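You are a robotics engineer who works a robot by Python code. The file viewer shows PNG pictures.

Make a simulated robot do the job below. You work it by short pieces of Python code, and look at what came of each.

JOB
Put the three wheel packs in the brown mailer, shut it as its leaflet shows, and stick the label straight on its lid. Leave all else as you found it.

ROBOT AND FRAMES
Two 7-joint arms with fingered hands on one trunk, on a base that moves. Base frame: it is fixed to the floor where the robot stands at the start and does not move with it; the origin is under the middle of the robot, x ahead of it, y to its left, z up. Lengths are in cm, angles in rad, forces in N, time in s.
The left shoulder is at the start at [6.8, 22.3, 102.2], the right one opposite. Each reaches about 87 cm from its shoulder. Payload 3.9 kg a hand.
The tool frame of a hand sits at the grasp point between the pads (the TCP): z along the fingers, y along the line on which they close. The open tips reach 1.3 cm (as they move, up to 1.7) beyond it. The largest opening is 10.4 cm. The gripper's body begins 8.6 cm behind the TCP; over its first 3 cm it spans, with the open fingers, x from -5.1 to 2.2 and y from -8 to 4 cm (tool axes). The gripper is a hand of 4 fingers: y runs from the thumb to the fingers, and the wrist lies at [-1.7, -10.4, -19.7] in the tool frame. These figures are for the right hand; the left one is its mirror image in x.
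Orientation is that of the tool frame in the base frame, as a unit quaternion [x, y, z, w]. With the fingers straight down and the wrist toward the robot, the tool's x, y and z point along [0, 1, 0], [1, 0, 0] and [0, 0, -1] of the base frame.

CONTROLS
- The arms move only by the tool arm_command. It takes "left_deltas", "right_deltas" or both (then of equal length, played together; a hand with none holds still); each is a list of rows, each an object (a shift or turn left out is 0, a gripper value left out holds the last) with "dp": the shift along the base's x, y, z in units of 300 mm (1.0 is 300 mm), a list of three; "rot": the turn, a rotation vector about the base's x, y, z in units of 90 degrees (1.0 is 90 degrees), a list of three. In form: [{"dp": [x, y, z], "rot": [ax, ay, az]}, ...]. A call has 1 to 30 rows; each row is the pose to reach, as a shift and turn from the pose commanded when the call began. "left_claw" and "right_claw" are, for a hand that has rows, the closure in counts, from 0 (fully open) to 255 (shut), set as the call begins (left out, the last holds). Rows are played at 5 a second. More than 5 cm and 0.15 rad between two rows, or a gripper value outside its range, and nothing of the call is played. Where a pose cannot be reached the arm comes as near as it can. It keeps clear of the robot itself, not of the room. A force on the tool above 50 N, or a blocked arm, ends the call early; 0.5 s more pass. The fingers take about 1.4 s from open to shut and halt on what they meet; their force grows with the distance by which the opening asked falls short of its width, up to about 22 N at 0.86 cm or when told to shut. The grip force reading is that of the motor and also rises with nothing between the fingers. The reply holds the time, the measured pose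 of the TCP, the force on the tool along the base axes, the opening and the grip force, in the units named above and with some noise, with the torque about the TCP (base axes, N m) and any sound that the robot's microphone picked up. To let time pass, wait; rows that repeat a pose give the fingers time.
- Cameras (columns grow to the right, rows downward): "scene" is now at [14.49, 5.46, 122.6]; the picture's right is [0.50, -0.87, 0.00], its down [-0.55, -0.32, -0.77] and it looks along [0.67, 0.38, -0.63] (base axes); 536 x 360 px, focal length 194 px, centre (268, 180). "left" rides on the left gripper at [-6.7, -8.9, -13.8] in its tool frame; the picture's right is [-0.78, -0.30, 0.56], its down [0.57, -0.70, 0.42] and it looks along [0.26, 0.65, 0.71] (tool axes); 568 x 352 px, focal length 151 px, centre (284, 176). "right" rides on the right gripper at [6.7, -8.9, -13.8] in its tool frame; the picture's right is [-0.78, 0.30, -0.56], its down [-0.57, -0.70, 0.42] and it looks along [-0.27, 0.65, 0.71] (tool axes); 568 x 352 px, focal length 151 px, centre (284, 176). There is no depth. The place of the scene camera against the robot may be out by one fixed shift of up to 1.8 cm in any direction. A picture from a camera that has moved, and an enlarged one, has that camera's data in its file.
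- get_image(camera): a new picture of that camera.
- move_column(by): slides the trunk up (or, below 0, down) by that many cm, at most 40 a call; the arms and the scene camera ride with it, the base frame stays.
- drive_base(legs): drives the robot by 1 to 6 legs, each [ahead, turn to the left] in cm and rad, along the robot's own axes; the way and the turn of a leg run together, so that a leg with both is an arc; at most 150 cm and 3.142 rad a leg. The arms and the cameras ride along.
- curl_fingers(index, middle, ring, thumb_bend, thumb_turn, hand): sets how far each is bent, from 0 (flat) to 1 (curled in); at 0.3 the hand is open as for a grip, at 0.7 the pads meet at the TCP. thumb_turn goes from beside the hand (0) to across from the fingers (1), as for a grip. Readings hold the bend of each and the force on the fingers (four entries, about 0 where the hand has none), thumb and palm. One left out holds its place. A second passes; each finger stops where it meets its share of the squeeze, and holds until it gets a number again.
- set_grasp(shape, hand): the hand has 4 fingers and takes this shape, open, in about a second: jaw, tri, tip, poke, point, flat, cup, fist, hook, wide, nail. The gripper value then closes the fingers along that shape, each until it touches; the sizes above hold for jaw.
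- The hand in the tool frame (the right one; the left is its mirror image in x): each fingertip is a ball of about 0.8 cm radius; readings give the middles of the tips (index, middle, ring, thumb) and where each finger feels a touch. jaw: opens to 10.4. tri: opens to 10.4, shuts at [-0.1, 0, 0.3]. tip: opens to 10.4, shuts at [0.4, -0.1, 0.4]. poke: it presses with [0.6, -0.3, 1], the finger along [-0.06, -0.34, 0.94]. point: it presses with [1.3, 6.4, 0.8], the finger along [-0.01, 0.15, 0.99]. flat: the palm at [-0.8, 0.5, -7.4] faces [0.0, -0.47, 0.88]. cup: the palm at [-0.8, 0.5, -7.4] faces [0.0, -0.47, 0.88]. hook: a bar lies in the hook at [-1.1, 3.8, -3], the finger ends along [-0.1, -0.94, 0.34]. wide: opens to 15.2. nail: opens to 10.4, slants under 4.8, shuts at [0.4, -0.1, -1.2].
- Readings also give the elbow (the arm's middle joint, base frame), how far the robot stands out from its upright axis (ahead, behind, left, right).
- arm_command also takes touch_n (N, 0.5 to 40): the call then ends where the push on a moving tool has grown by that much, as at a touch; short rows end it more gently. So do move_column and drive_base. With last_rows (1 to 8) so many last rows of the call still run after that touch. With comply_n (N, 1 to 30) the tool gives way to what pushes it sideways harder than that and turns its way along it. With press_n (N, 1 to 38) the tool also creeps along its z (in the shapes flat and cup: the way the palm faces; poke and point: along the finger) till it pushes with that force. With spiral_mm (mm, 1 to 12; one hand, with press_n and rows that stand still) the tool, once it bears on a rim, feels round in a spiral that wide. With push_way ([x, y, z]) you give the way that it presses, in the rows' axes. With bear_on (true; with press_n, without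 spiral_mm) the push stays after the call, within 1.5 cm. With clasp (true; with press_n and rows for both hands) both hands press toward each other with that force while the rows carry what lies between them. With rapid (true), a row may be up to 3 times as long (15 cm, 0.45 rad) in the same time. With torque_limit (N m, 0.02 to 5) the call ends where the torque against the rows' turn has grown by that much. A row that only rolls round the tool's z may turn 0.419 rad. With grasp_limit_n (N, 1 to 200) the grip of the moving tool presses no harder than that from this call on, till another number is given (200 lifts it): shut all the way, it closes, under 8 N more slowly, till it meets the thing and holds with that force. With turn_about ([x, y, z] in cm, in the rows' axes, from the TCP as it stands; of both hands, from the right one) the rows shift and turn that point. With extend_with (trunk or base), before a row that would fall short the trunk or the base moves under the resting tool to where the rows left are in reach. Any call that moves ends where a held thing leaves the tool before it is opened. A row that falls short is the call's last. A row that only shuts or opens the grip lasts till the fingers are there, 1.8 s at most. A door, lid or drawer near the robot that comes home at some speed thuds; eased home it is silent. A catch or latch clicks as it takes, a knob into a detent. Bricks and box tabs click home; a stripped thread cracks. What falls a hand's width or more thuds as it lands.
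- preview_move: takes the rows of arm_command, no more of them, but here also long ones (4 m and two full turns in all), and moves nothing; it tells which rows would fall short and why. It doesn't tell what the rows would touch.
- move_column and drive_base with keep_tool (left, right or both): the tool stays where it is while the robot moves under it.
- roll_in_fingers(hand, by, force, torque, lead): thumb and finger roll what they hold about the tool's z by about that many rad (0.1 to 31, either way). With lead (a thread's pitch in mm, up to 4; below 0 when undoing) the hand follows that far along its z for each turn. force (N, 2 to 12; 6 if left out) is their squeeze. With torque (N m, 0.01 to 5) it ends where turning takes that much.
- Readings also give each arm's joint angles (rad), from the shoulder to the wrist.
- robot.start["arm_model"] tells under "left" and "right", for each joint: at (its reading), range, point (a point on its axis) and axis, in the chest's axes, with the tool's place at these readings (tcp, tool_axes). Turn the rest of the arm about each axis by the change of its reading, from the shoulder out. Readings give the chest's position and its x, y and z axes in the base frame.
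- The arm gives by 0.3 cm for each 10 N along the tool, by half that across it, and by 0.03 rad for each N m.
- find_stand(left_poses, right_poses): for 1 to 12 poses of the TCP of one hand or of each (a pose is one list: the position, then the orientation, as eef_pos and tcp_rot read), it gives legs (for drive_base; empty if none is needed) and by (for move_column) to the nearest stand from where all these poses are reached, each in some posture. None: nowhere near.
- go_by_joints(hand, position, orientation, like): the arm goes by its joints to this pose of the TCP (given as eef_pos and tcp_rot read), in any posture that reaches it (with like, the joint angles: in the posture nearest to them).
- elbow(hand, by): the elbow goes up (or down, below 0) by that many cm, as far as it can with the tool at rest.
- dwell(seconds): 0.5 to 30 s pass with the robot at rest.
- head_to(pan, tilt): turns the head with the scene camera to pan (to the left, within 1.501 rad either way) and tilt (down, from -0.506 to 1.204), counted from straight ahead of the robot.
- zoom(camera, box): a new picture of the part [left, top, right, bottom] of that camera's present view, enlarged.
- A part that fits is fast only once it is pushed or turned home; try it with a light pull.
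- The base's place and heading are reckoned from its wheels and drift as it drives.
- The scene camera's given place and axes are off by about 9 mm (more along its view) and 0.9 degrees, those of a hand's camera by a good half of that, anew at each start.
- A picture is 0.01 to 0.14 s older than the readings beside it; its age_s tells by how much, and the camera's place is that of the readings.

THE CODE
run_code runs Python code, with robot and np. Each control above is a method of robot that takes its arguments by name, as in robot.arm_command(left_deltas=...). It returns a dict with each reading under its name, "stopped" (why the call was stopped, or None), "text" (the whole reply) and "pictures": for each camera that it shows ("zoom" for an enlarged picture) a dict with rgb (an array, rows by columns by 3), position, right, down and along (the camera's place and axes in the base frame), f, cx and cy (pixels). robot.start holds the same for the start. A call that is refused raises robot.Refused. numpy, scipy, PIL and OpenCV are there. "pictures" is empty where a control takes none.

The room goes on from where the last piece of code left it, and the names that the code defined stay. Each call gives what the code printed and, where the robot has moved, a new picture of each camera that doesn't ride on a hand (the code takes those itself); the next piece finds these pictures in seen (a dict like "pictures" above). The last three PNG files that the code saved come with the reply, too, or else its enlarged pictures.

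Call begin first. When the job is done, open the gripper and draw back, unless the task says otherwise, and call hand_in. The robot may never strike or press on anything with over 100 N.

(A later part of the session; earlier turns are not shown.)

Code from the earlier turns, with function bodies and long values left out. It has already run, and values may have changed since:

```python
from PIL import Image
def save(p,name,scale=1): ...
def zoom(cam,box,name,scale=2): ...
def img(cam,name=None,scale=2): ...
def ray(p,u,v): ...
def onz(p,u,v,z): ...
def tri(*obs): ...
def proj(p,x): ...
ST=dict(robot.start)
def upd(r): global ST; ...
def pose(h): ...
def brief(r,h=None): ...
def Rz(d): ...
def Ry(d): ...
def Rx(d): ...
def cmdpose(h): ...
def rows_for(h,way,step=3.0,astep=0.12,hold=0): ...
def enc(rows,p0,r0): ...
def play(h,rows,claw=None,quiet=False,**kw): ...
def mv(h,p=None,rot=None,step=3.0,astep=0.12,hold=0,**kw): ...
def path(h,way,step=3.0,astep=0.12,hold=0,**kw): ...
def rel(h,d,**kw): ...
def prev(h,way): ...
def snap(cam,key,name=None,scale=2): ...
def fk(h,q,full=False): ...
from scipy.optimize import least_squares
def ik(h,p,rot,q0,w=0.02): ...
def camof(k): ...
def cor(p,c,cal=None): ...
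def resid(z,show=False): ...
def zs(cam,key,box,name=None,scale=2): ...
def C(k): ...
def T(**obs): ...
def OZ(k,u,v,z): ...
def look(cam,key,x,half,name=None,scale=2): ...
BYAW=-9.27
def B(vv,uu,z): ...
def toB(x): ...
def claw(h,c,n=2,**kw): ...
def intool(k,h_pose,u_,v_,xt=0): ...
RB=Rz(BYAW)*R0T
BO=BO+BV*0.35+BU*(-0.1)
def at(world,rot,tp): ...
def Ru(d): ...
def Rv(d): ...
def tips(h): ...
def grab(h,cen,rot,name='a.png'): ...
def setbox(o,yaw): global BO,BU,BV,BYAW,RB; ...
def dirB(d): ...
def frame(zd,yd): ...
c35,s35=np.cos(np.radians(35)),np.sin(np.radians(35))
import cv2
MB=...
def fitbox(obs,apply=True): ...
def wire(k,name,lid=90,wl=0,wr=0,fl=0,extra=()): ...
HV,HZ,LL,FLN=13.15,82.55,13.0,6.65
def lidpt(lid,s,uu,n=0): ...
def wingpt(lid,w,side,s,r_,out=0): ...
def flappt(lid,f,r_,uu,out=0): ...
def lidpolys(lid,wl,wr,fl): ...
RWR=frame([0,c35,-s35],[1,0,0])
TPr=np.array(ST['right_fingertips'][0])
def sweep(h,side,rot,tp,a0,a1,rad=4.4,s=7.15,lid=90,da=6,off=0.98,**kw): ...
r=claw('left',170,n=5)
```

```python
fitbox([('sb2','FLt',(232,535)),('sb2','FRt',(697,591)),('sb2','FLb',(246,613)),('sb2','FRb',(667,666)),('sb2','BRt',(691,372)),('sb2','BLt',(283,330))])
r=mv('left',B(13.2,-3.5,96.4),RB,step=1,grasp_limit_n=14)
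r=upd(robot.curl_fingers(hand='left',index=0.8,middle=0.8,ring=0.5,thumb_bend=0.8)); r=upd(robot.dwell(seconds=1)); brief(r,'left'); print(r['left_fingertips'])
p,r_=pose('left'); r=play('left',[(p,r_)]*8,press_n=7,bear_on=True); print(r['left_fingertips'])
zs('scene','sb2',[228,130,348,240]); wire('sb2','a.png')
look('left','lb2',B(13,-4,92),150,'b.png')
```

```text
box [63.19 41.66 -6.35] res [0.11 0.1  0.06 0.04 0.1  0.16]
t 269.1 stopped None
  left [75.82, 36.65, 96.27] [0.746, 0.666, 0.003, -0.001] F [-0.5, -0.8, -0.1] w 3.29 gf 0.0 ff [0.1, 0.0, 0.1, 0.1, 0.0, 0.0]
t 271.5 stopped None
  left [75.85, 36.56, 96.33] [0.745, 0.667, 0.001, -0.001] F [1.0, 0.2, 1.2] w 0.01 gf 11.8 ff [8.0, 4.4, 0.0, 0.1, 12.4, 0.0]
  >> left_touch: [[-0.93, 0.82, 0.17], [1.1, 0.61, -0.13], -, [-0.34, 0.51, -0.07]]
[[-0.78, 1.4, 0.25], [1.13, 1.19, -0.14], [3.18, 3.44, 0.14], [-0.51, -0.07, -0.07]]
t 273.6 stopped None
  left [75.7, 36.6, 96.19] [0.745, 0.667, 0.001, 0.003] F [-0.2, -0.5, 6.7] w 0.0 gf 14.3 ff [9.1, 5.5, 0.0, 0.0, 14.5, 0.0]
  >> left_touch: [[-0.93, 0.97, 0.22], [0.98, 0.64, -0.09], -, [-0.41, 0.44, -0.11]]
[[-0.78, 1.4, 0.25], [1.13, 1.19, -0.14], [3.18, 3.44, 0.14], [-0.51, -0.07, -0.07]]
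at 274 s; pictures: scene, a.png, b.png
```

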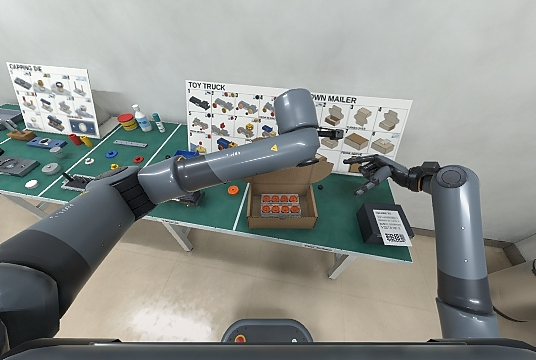

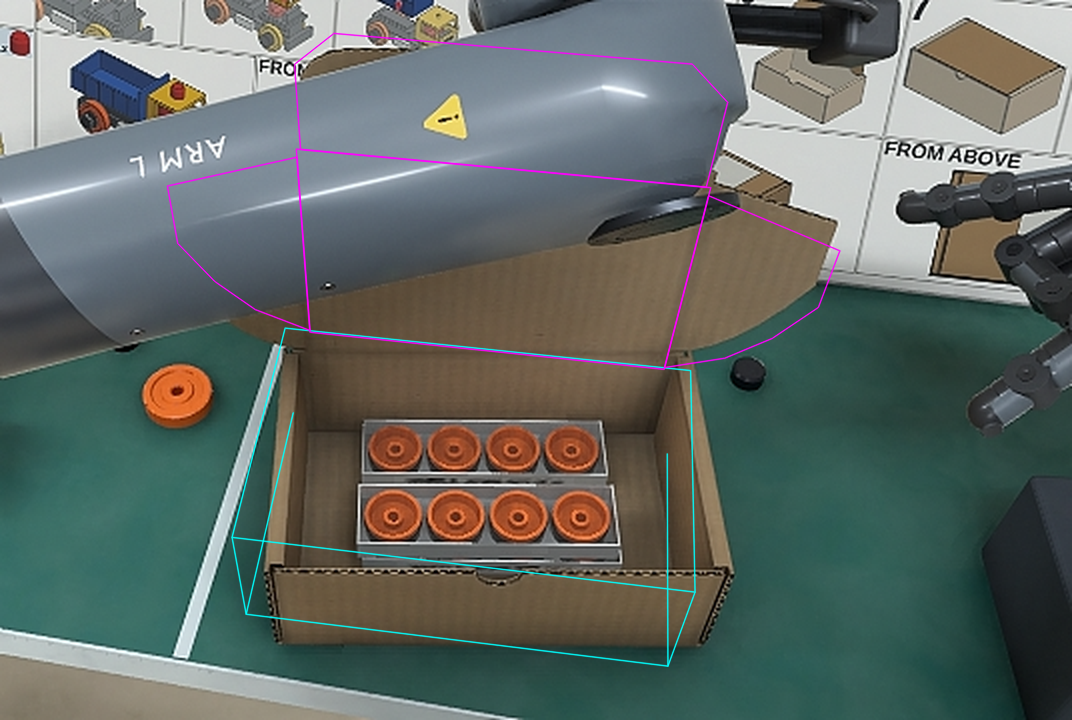

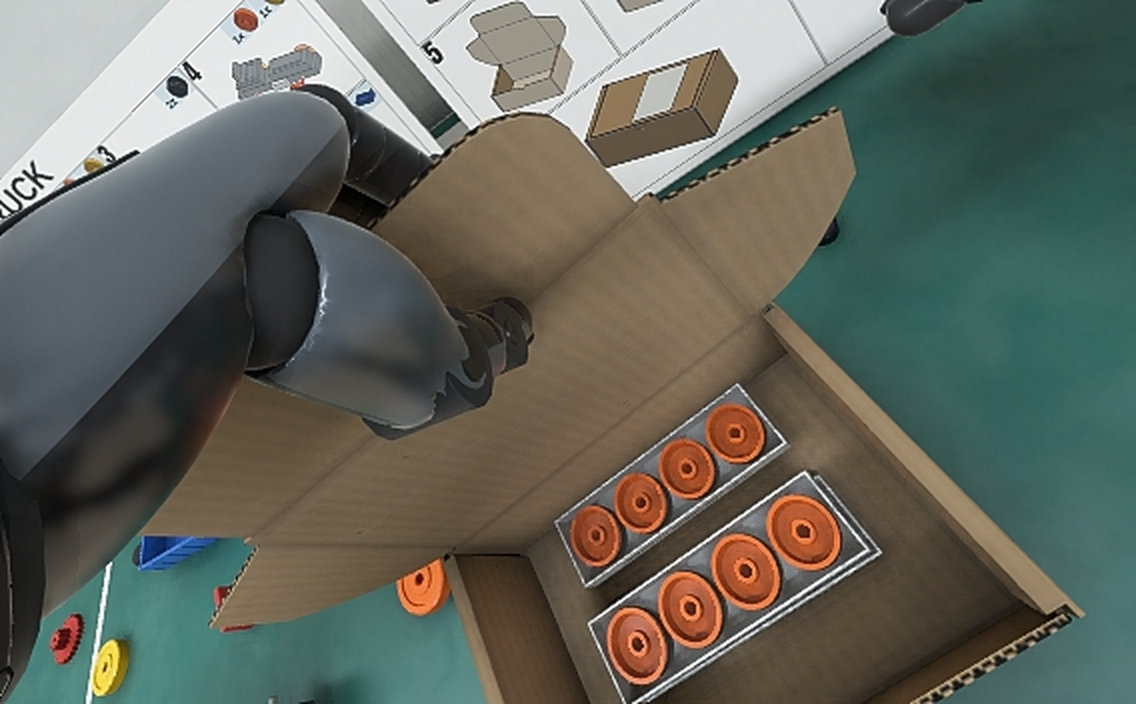

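```python
fitbox([('sb2','FLt',(264,566)),('sb2','FRt',(735,570)),('sb2','FLb',(278,644)),('sb2','FRb',(703,646)),('sb2','BRt',(692,354)),('sb2','BLt',(282,352))])
print(toB(T(sb2=(837,222),lb2=(836,107))[0]),toB(pose('left')[0]))
RWR=frame([0,c35,-s35],[1,0,0])
r=upd(robot.curl_fingers(hand='right',index=0.28)); TPr=np.array(ST['right_fingertips'][0]); print(TPr)
r=path('right',[(at(B(16.0,-19,92),RWR,TPr),RWR),(at(B(16.0,-14,89.7),RWR,TPr),RWR)],step=1,touch_n=3)
print(tips('right'))
if not r['stopped']:
    r=sweep('right',-1,RWR,TPr,0,60,touch_n=6,hold=3); print(tips('right')); brief(r,'left')
look('left','lb2',B(13,-4,92),150,'b.png')
zs('scene','sb2',[228,130,348,240]); wire('sb2','a.png',wr=60)
```

```text
box [62.91 39.8   1.03] res [0.16 0.11 0.03 0.03 0.08 0.13]
[ 13.47 -16.11  92.11] [12.73 -3.43 96.19]
[1.22 5.79 0.27]
t 278.8 stopped None
  right [73.12, 25.06, 88.82] [0.62, 0.634, 0.324, -0.33] F [0.3, 0.3, 0.1] w 9.8 gf 0.0 ff [0.1, 0.1, 0.0, 0.0, 0.0, 0.0]
  >> left_touch: [[-0.89, 0.87, 0.26], [0.99, 0.55, -0.12], -, [-0.4, 0.54, -0.09]]
[[ 15.13 -13.87  89.52]
 [  9.22 -20.13  91.07]
 [  8.93 -21.73  89.82]
 [  3.96 -14.83  88.67]]
t 282.1 stopped None
  right [67.35, 26.16, 88.77] [0.623, 0.631, 0.324, -0.329] F [0.6, -1.6, 1.0] w 10.2 gf 0.2 ff [2.1, 0.0, 0.0, 0.0, 0.1, 0.0]
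  >> left_touch: [[-0.87, 0.79, 0.26], [1.01, 0.6, -0.09], -, [-0.4, 0.53, -0.11]]
  >> right_touch: [[1.52, 5.3, 0.8], -, -, -]
[[  9.79 -12.84  89.58]
 [  3.44 -18.91  91.03]
 [  3.13 -20.52  89.78]
 [ -1.79 -13.58  88.64]]
t 282.1 stopped None
  left [75.68, 36.6, 96.18] [0.745, 0.667, 0.001, 0.003] F [-0.3, -0.3, 6.0] w 0.0 gf 14.7 ff [8.7, 5.3, 0.0, 0.1, 15.0, 0.1]
  >> left_touch: [[-0.87, 0.79, 0.26], [1.01, 0.6, -0.09], -, [-0.4, 0.53, -0.11]]
  >> right_touch: [[1.52, 5.3, 0.8], -, -, -]
at 282 s; pictures: scene, b.png, a.png
```

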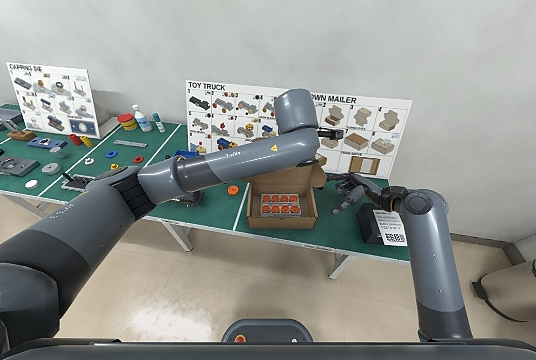

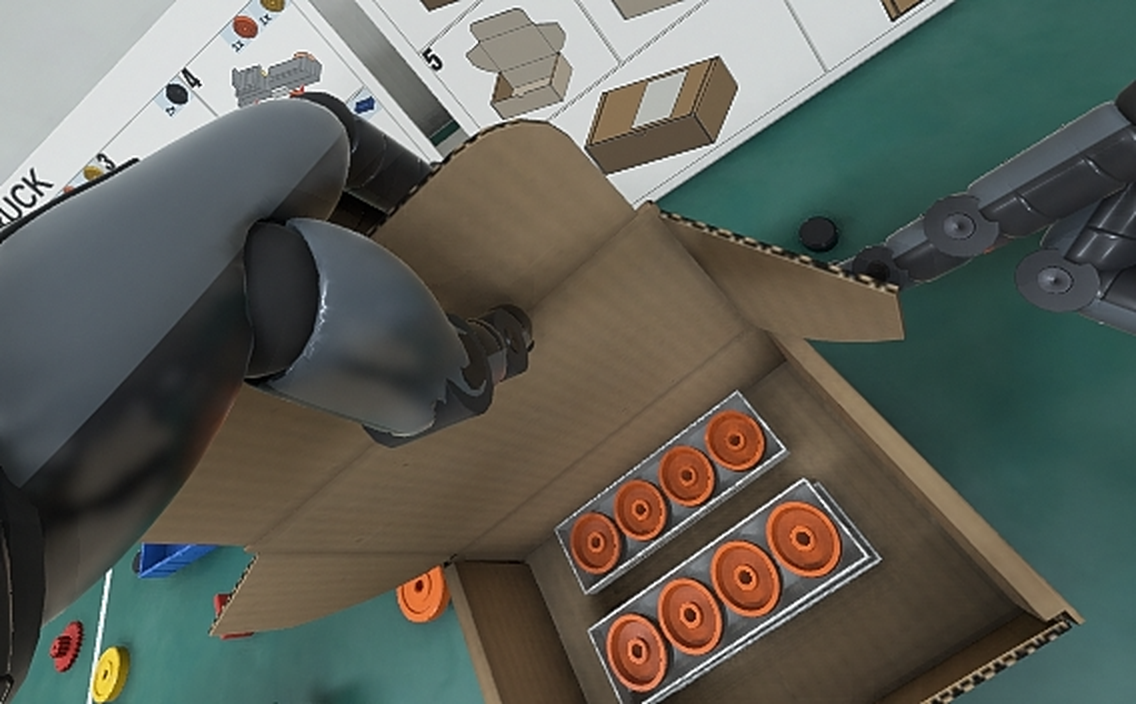

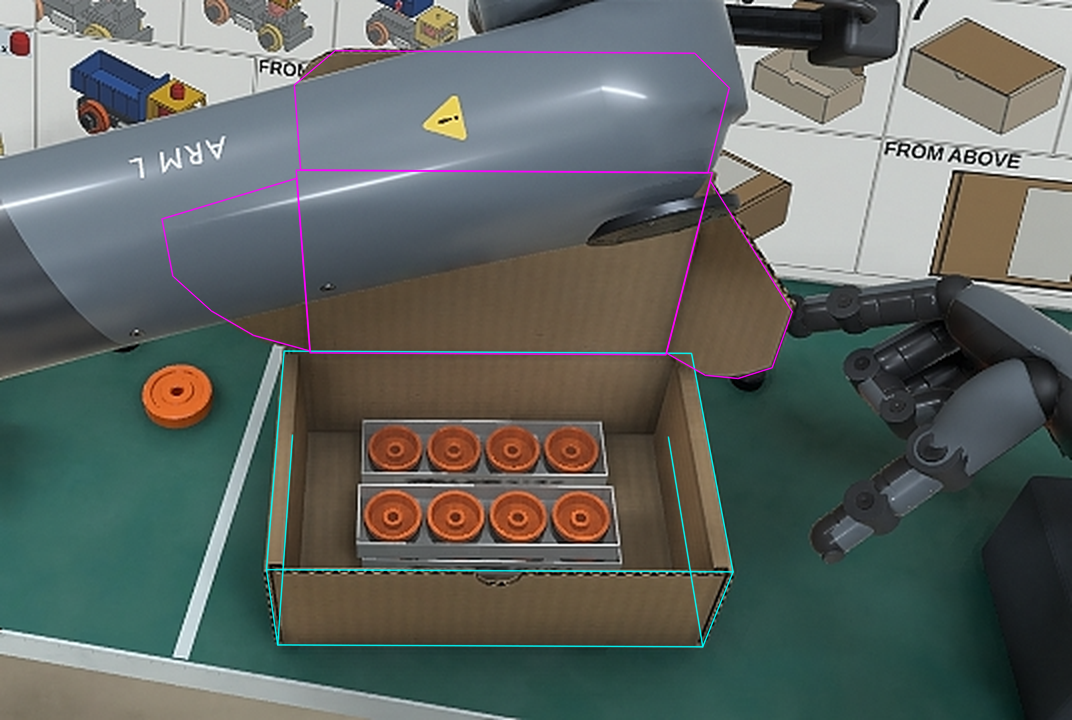

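```python
TPr=np.array(ST['right_fingertips'][0])
r=sweep('right',-1,RWR,TPr,60,125,touch_n=6,hold=5); print(tips('right'))
zs('scene','sb2',[228,130,348,240]); wire('sb2','a.png',wr=125)
r=sweep('right',-1,RWR,TPr,125,60,da=8,hold=5)
zs('scene','sb3',[228,130,348,240]); wire('sb3','b.png',wr=90)
look('left','lb2',B(13,-4,92),150,'c.png')
```

```text
t 285.8 stopped None
  right [66.32, 31.11, 88.9] [0.62, 0.634, 0.324, -0.33] F [-2.0, -0.4, -0.1] w 9.96 gf 0.8 ff [1.9, 0.1, 0.0, 0.1, 0.0, 0.0]
  >> left_touch: [[-0.96, 0.93, 0.26], [1.14, 0.63, -0.06], -, [-0.41, 0.53, -0.15]]
  >> right_touch: [[1.64, 5.98, 0.88], -, -, -]
[[  8.59  -7.77  89.63]
 [  2.53 -13.95  91.15]
 [  2.24 -15.56  89.9 ]
 [ -2.73  -8.66  88.75]]
t 289.1 stopped None
  right [67.33, 26.54, 88.89] [0.62, 0.635, 0.323, -0.33] F [0.7, -0.3, -0.8] w 9.96 gf 0.1 ff [0.0, 0.0, 0.0, 0.0, 0.0, 0.1]
  >> left_touch: [[-0.92, 0.92, 0.22], [1.14, 0.71, -0.13], -, [-0.37, 0.46, -0.07]]
at 289 s; pictures: scene, a.png, b.png, c.png
```

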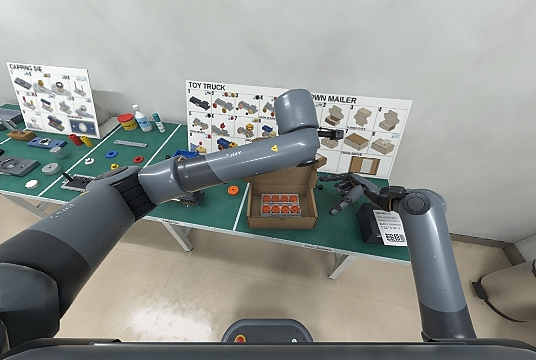

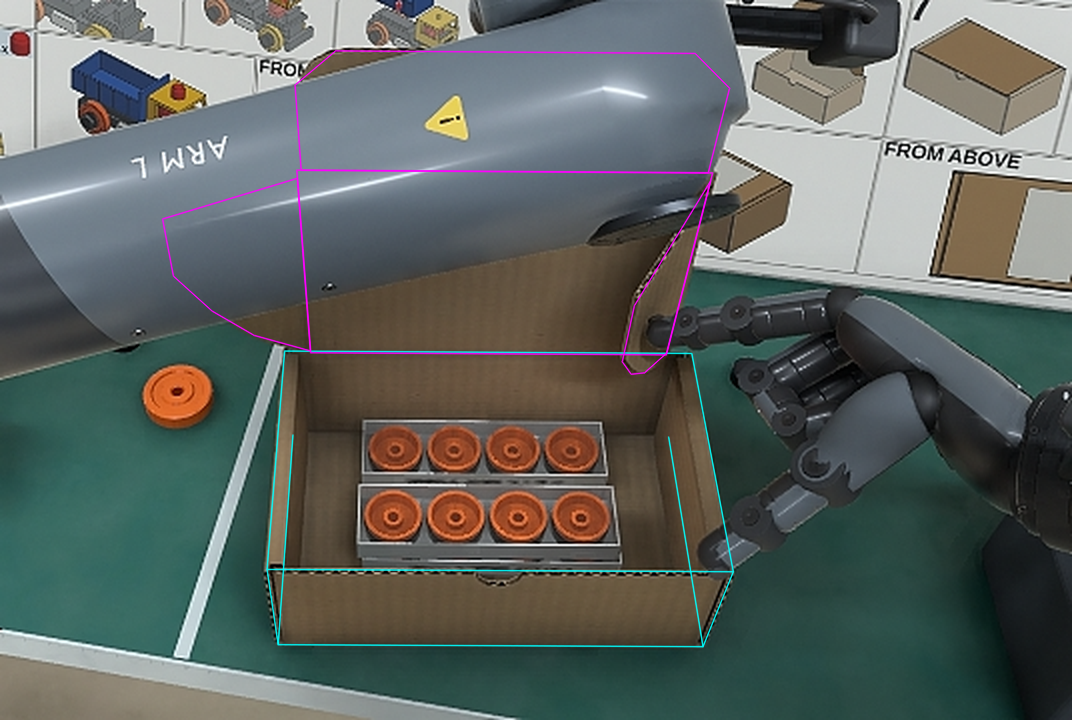

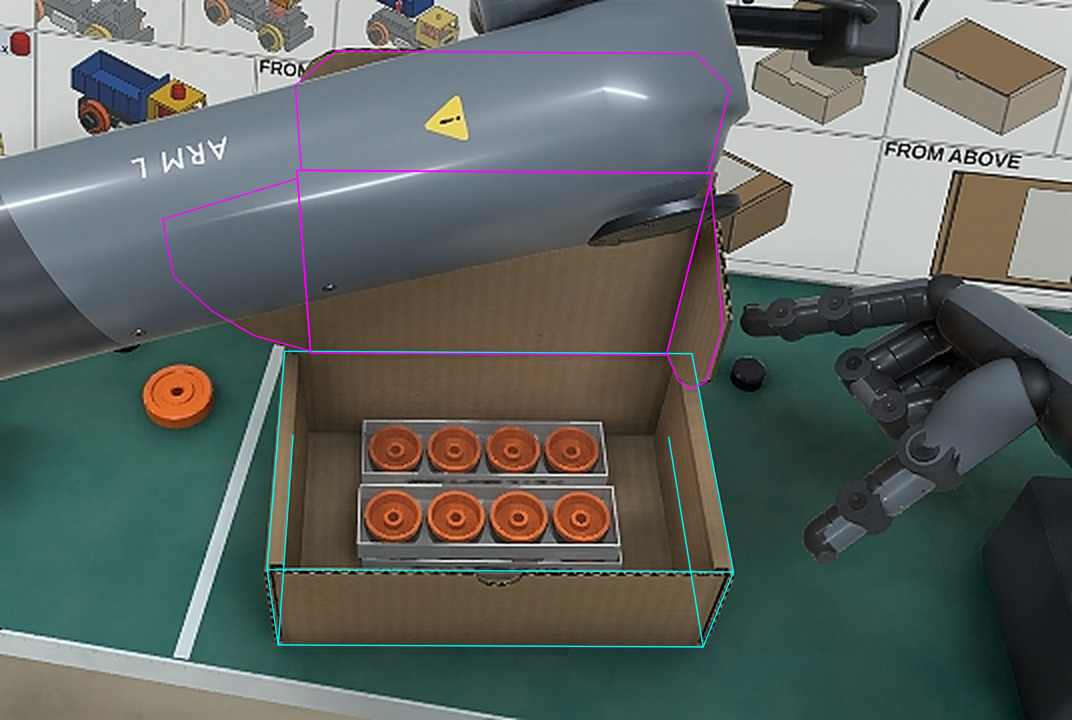

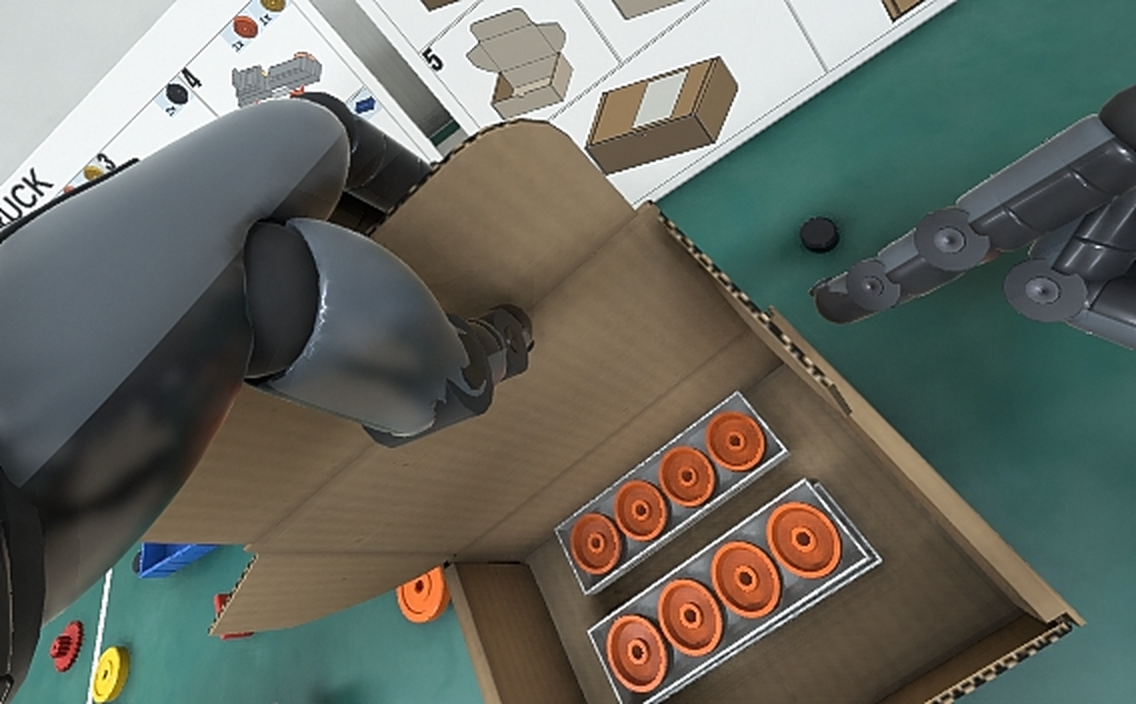

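```python
path('right',[(at(B(10,-20,94),RWR,TPr),RWR),(B(2,-24,104),RB)],step=3)
r=claw('left',160,n=5)
path('left',[(B(13.0,-3.5,106),RB)],step=1.5)
RWL=frame([0,-c35,-s35],[1,0,0]); TPl=np.array([-1.22,5.8,0.27])
path('left',[(B(9,22,108),RB),(at(B(14,25,100),RWL,TPl),RWL)],step=3.5)
r=upd(robot.curl_fingers(hand='left',index=0.28,middle=1,ring=1,thumb_bend=0.3,thumb_turn=1))
r=upd(robot.set_grasp(shape='jaw',hand='right'))
zs('scene','sb2',[228,130,348,240]); wire('sb2','a.png',wr=87)
print(ST['left_fingertips'])
```

```text
t 292.7 stopped None
  right [65.53, 15.96, 103.94] [0.704, 0.71, -0.001, 0.001] F [0.1, -0.5, 0.2] w 10.17 gf 0.1 ff [0.1, 0.0, 0.0, 0.0, 0.0, 0.0]
  >> left_touch: [[-0.87, 0.94, 0.15], [1.05, 0.59, -0.04], -, [-0.5, 0.53, -0.1]]
t 295.2 stopped None
  left [75.91, 36.78, 95.74] [0.744, 0.668, 0.001, -0.003] F [-0.3, 0.6, -0.4] w 3.92 gf 0.1 ff [0.1, 0.0, 0.0, 0.1, 0.0, 0.0]
t 297.1 stopped None
  left [75.8, 36.56, 106.14] [0.701, 0.713, -0.003, 0.002] F [-0.3, -0.1, 0.2] w 3.92 gf 0.0 ff [0.0, 0.0, 0.1, 0.1, 0.0, 0.0]
t 300.8 stopped None
  left [70.64, 65.79, 98.91] [0.622, 0.632, -0.32, 0.332] F [-0.1, -0.6, 1.2] w 3.92 gf 0.1 ff [0.1, 0.0, 0.0, 0.0, 0.0, 0.0]
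[[-1.19, 5.87, 0.28], [1.16, -1.31, -2.2], [2.96, -1.43, -2.29], [0.01, -6.0, 0.08]]
at 303 s; pictures: scene, a.png
```

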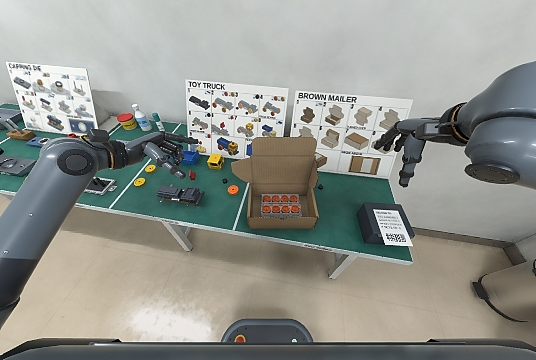

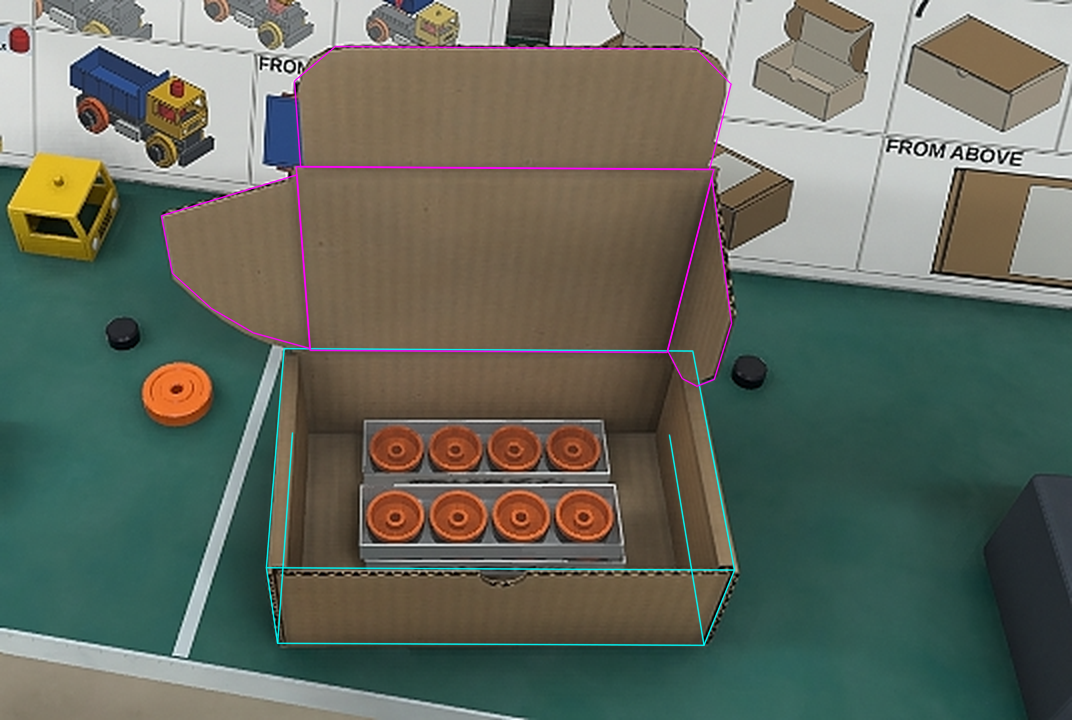

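```python
path('right',[(B(8,-8,108),RB),(B(13.15,3.3,107),RB)],step=3,claw=155,grasp_limit_n=14)
r=mv('right',B(13.0,3.3,96.4),RB,step=1.0,touch_n=3)
if not r['stopped']:
    r=upd(robot.curl_fingers(hand='right',index=0.8,middle=0.8,ring=0.5,thumb_bend=0.8)); r=upd(robot.dwell(seconds=1)); brief(r,'right'); print(r['right_fingertips'])
    p,r_=pose('right'); r=play('right',[(p,r_)]*8,press_n=7,bear_on=True)
print(ST['left_fingertips'])
zs('scene','sb2',[228,130,348,240],'a.png')
look('left','lb2',B(13,6,88),150,'b.png')
```

```text
t 305.3 stopped None
  right [73.08, 36.55, 107.75] [0.698, 0.716, 0.0, 0.004] F [0.1, 0.9, -0.3] w 4.16 gf 0.0 ff [0.0, 0.0, 0.0, 0.0, 0.0, 0.0]
  >> right hand out of reach, approached as far as the arm can: row 9 (row 9: joint 1, 2 at its end (1 is at the shoulder); short by 2.2 cm and 0.0 rad)
t 306.0 stopped None
  right [73.13, 36.55, 107.71] [0.698, 0.716, 0.001, 0.004] F [0.7, -0.3, -0.4] w 4.16 gf 0.1 ff [0.0, 0.0, 0.0, 0.0, 0.1, 0.0]
  >> right hand out of reach, approached as far as the arm can: row 1 (row 1: joint 1, 2 at its end (1 is at the shoulder); short by 1.1 cm and 0.0 rad)
t 308.3 stopped None
  right [73.13, 36.54, 107.71] [0.698, 0.716, 0.001, 0.004] F [0.0, 0.6, 0.4] w 0.0 gf 0.0 ff [0.0, 0.0, 0.1, 0.0, 0.0, 0.0]
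[[0.78, 1.22, 0.04], [-1.12, -0.84, -1.49], [-3.24, 3.42, 0.13], [0.47, 0.22, -0.17]]
t 309.2 stopped None
  right [73.01, 36.4, 107.28] [0.698, 0.716, 0.001, 0.004] F [0.0, 0.0, 0.4] w 0.0 gf 0.1 ff [0.0, 0.1, 0.1, 0.1, 0.0, 0.0]
  >> right hand out of reach, approached as far as the arm can: row 2 (row 2: joint 1, 2 at its end (1 is at the shoulder); short by 0.0 cm and 0.0 rad)
[[-1.12, 6.04, 0.14], [1.1, -0.65, -5.6], [3.0, -0.92, -6.11], [0.01, -6.0, 0.08]]
at 309 s; pictures: scene, a.png, b.png
```

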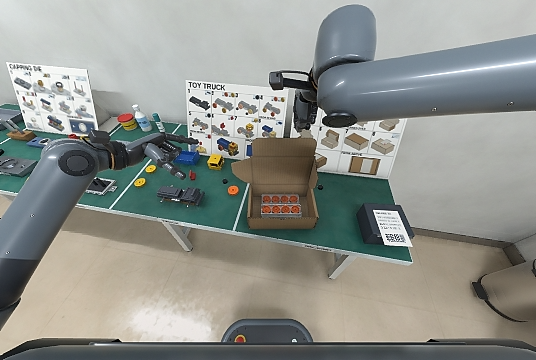

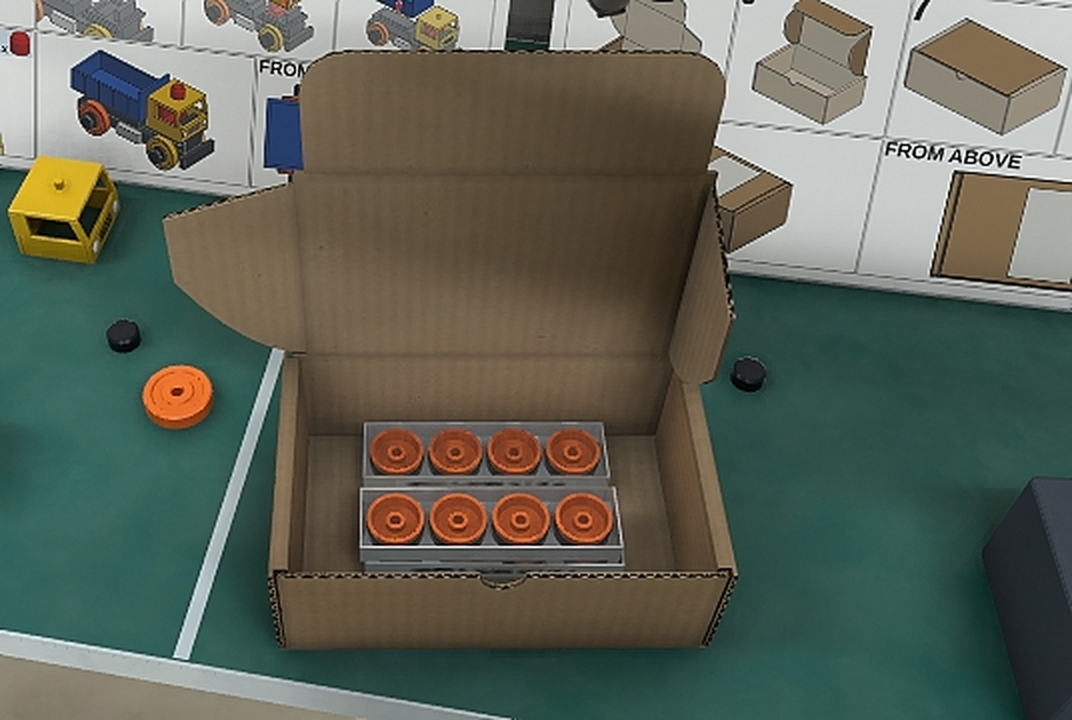

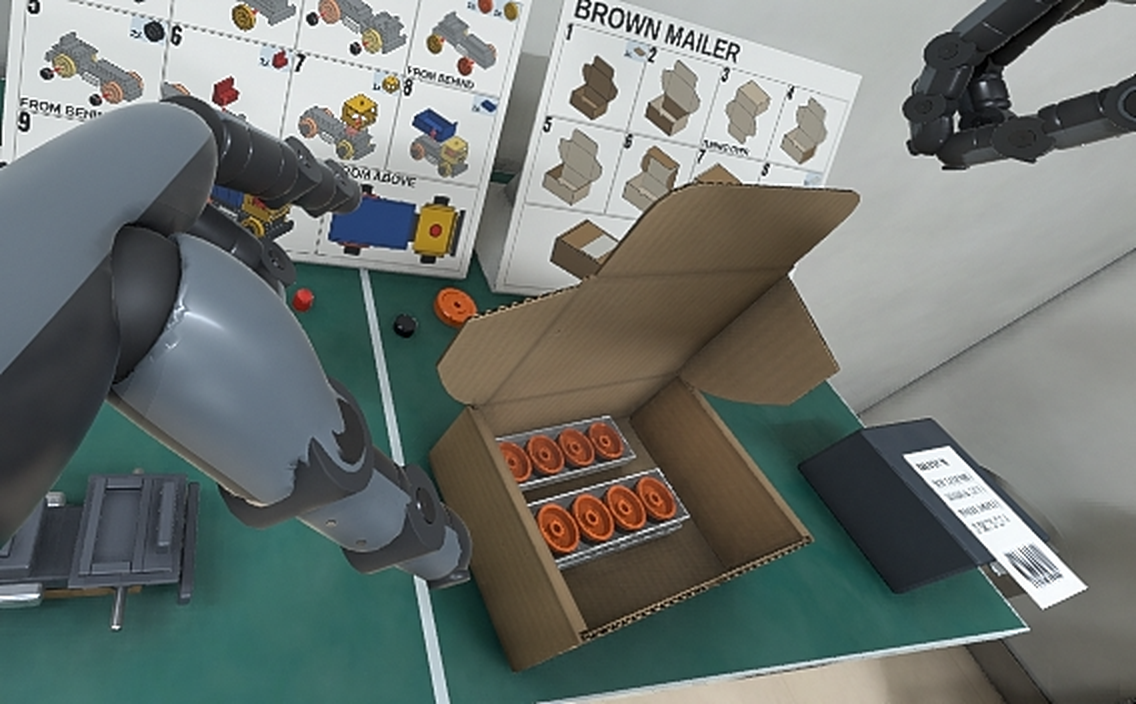

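```python
print(ST['right_joint angles'],ST['right_elbow'],ST['left_joint angles'])
def play(h,rows,claw=None,quiet=False,**kw):
    while rows:
        ch,rows=rows[:30],rows[30:]
        p0,r0=cmdpose(h)
        a={h+'_deltas':enc(ch,p0,r0)}
        if claw is not None: a[h+'_claw']=int(claw)
        r=upd(robot.arm_command(**a,**kw))
        if 'out of reach' in r['text'] and not r['stopped']: r['stopped']='reach'
        if r['stopped']: break
    if not quiet: brief(r,h)
    return r
r=mv('right',[66,14,110],RB,step=3,claw=155)
print(ST['right_joint angles'],ST['right_elbow'])
if not r['stopped']:
    r=upd(robot.go_by_joints(hand='right',position=[68,16,110],orientation=RB.as_quat().tolist(),like=[0.2,1.0,0.1,2.2,0.9,-1.5,0.6])); brief(r,'right'); print(ST['right_joint angles'],ST['right_elbow'])
    prev('right',[(B(8,-8,108),RB),(B(13.15,3.3,107),RB),(B(13.0,3.3,96.4),RB)])
```

```text
[-1.157, 2.56, 1.415, 2.155, 1.293, -1.141, 1.478] [44.62, 4.61, 131.89] [-0.094, 0.855, 0.157, 2.238, 1.426, -0.995, 0.723]
t 311.9 stopped None
  right [65.98, 14.2, 110.06] [0.7, 0.714, 0.002, -0.002] F [0.1, -0.6, 0.5] w 3.97 gf 0.0 ff [0.0, 0.0, 0.0, 0.0, 0.1, 0.1]
[-0.764, 1.737, 1.054, 2.433, 1.456, -1.178, 0.897] [26.76, -7.29, 124.66]
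t 314.4 stopped None
  right [67.97, 16.04, 110.16] [0.7, 0.714, 0.0, 0.001] F [0.0, -0.3, 0.8] w 3.97 gf 0.1 ff [0.0, 0.0, 0.1, 0.1, 0.1, 0.0]
[0.325, 1.21, 0.129, 2.435, 1.148, -1.719, 0.834] [36.98, -5.67, 108.94]
every row is in reach
right fingertips at the last pose, as now bent (base frame): [[78.7, 44.2, 95.8], [78.8, 42.2, 95.8], [78.7, 40.1, 96.2], [73.0, 43.3, 95.9]]
at 314 s; pictures: scene
```

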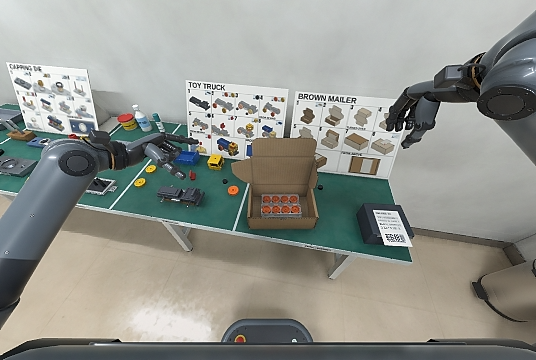

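```python
r=upd(robot.move_column(by=7,keep_tool='both')); print(r['chest position'],r['stopped'])
r=path('right',[(B(12,-10,107),RB),(B(13.15,3.3,106),RB)],step=3,claw=155,grasp_limit_n=14); print(ST['right_joint angles'])
if not r['stopped']: r=mv('right',B(13.0,3.3,96.4),RB,step=1.0,touch_n=3)
if not r['stopped']:
    r=upd(robot.curl_fingers(hand='right',index=0.8,middle=0.8,ring=0.5,thumb_bend=0.8)); r=upd(robot.dwell(seconds=1)); brief(r,'right'); print(r['right_fingertips'])
    p,r_=pose('right'); r=play('right',[(p,r_)]*8,press_n=7,bear_on=True)
look('scene','sb2',B(8,0,85),55,'a.png')
look('left','lb2',B(13,6,88),150,'b.png')
```

```text
[20.14, 43.07, 123.65] None
t 318.8 stopped None
  right [76.13, 43.36, 105.89] [0.7, 0.714, -0.002, 0.002] F [-1.0, 0.4, -1.5] w 3.97 gf 0.2 ff [0.0, 0.0, 0.0, 0.0, 0.1, 0.1]
[0.951, 0.592, -0.895, 2.016, 0.555, -1.735, 1.241]
t 322.9 stopped None
  right [75.88, 43.35, 96.47] [0.701, 0.713, 0.002, -0.003] F [0.4, -0.1, 0.4] w 3.97 gf 0.0 ff [0.0, 0.0, 0.0, 0.1, 0.0, 0.0]
t 325.2 stopped None
  right [75.89, 43.36, 96.47] [0.701, 0.713, 0.003, -0.002] F [0.3, -0.5, -0.1] w 0.02 gf 13.1 ff [8.7, 4.4, 0.1, 0.0, 13.0, 0.1]
  >> right_touch: [[0.88, 0.93, 0.19], [-0.98, 0.63, -0.21], -, [0.52, 0.62, -0.22]]
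[[0.73, 1.4, 0.16], [-1.11, 1.22, -0.2], [-3.2, 3.31, 0.05], [0.57, -0.04, -0.17]]
t 327.0 stopped None
  right [75.92, 43.21, 96.26] [0.7, 0.714, 0.008, -0.001] F [-0.4, -1.6, 8.6] w 0.01 gf 15.2 ff [9.4, 5.7, 0.0, 0.0, 15.2, 0.0]
  >> right_touch: [[0.9, 0.94, 0.16], [-1.04, 0.6, -0.18], -, [0.56, 0.59, -0.27]]
at 327 s; pictures: scene, a.png, b.png
```

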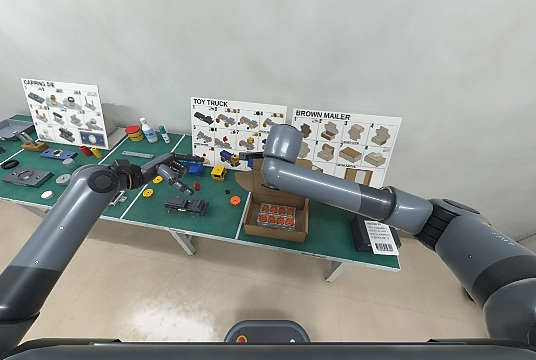

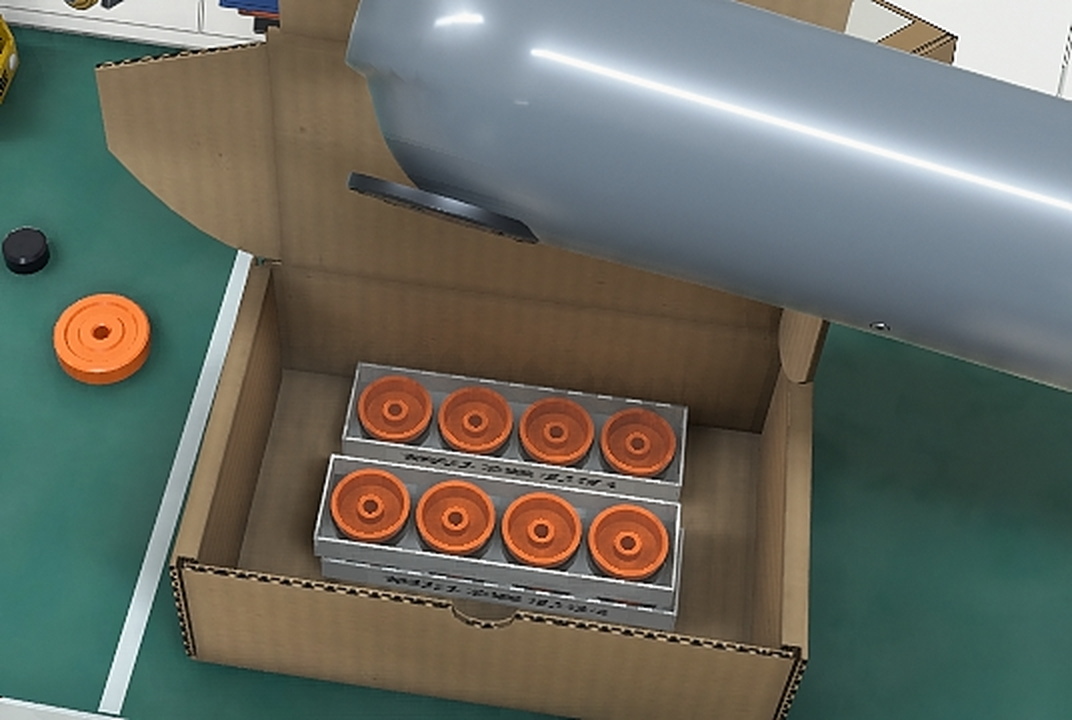

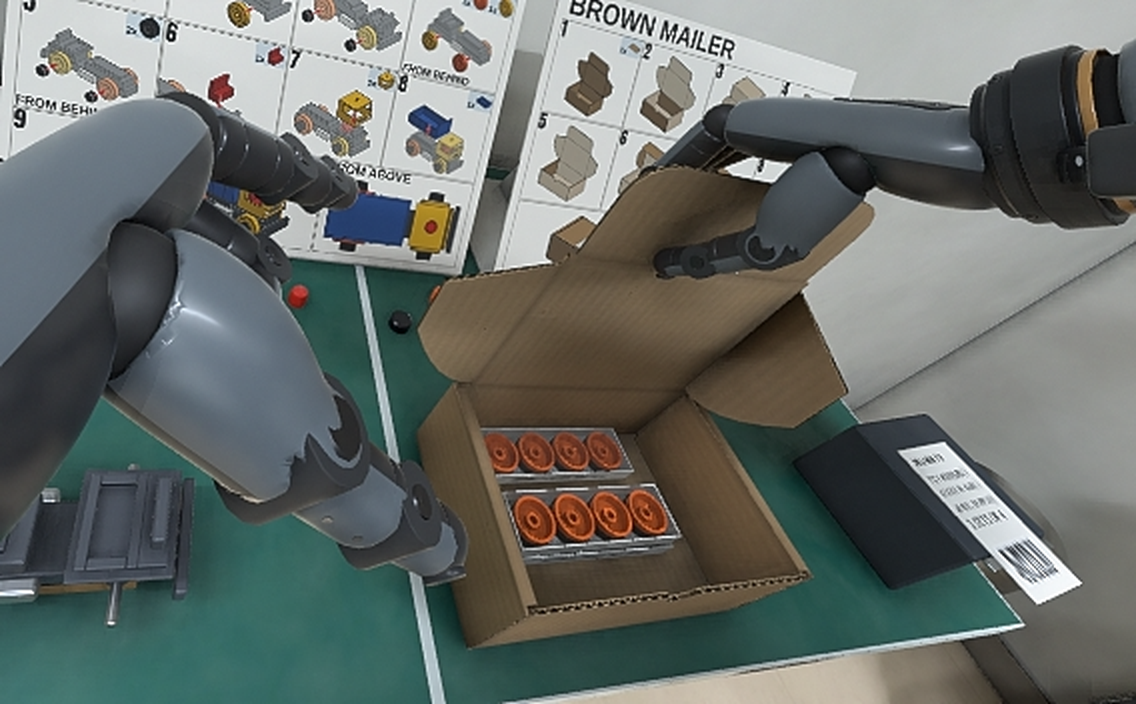

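```python
fitbox([('sb2','FLt',(170,559)),('sb2','FRt',(808,651)),('sb2','FLb',(190,657)),('sb2','BLt',(251,264)),('lb2','FLb',(470,648)),('lb2','FRt',(813,578))])
print(toB(T(sb2=(96,68),lb2=(447,281))[0]))
RWL=frame([0,-c35,-s35],[1,0,0]); TPl=np.array(ST['left_fingertips'][0]); print(TPl)
r=path('left',[(at(B(15.6,20,93),RWL,TPl),RWL),(at(B(15.6,14,89.7),RWL,TPl),RWL)],step=1.2,touch_n=3)
print(tips('left'))
if not r['stopped']:
    r=sweep('left',1,RWL,TPl,0,60,touch_n=6); print(tips('left'))
if not r['stopped']:
    TPl=np.array(ST['left_fingertips'][0])
    r=sweep('left',1,RWL,TPl,60,125,touch_n=6,hold=5); print(tips('left'))
    look('scene','sb2',B(8,0,85),55); wire('sb2','a.png',wr=87,wl=125)
    r=sweep('left',1,RWL,TPl,125,60,da=8,hold=5)
look('scene','sb2',B(8,0,85),55); wire('sb2','b.png',wr=87,wl=87)
look('right','rb2',B(13,4,92),150,'c.png')
```

```text
box [62.69 41.97 -7.6 ] res [0.09 0.1  0.03 0.21 0.15 0.18]
[13.68 16.05 92.24]
[-1.12  6.04  0.14]
t 333.9 stopped None
  left [74.08, 55.45, 88.87] [0.666, 0.585, -0.347, 0.305] F [0.8, 0.2, -0.2] w 10.6 gf 0.1 ff [0.4, 0.0, 0.0, 0.0, 0.0, 0.0]
  >> left_touch: [[-1.36, 4.12, -2.3], -, -, -]
  >> right_touch: [[0.88, 0.9, 0.15], [-1.01, 0.61, -0.17], -, [0.48, 0.63, -0.22]]
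[[15.6  14.06 89.69]
 [ 8.83 20.09 91.18]
 [ 8.56 21.6  89.91]
 [ 3.5  14.79 88.81]]
t 336.9 stopped None
  left [68.09, 54.63, 88.7] [0.665, 0.586, -0.348, 0.305] F [1.7, 1.3, 1.0] w 10.6 gf 1.2 ff [2.2, 0.0, 0.1, 0.0, 0.0, 0.1]
  >> left_touch: [[-1.63, 5.76, 0.62], -, -, -]
  >> right_touch: [[0.94, 0.93, 0.11], [-1.0, 0.73, -0.19], -, [0.43, 0.58, -0.31]]
[[ 9.77 12.47 89.51]
 [ 3.   18.49 91.  ]
 [ 2.72 19.99 89.73]
 [-2.33 13.17 88.66]]
t 340.6 stopped None
  left [66.69, 50.2, 88.8] [0.668, 0.583, -0.348, 0.305] F [0.3, 1.8, -0.2] w 10.29 gf 1.1 ff [1.5, 0.0, 0.0, 0.0, 0.1, 0.0]
  >> left_touch: [[-1.69, 6.46, 0.84], -, -, -]
  >> right_touch: [[0.91, 0.87, 0.04], [-1.03, 0.66, -0.25], -, [0.45, 0.64, -0.29]]
[[ 8.57  7.76 89.65]
 [ 2.23 13.91 91.1 ]
 [ 1.96 15.42 89.83]
 [-3.13  8.64 88.74]]
t 343.6 stopped None
  left [68.24, 54.7, 89.04] [0.669, 0.582, -0.349, 0.304] F [-0.8, -0.1, 0.2] w 10.7 gf 0.0 ff [0.1, 0.1, 0.0, 0.0, 0.1, 0.0]
  >> right_touch: [[0.91, 0.93, 0.13], [-1.07, 0.65, -0.24], -, [0.47, 0.57, -0.19]]
at 344 s; pictures: scene, a.png, b.png, c.png
```

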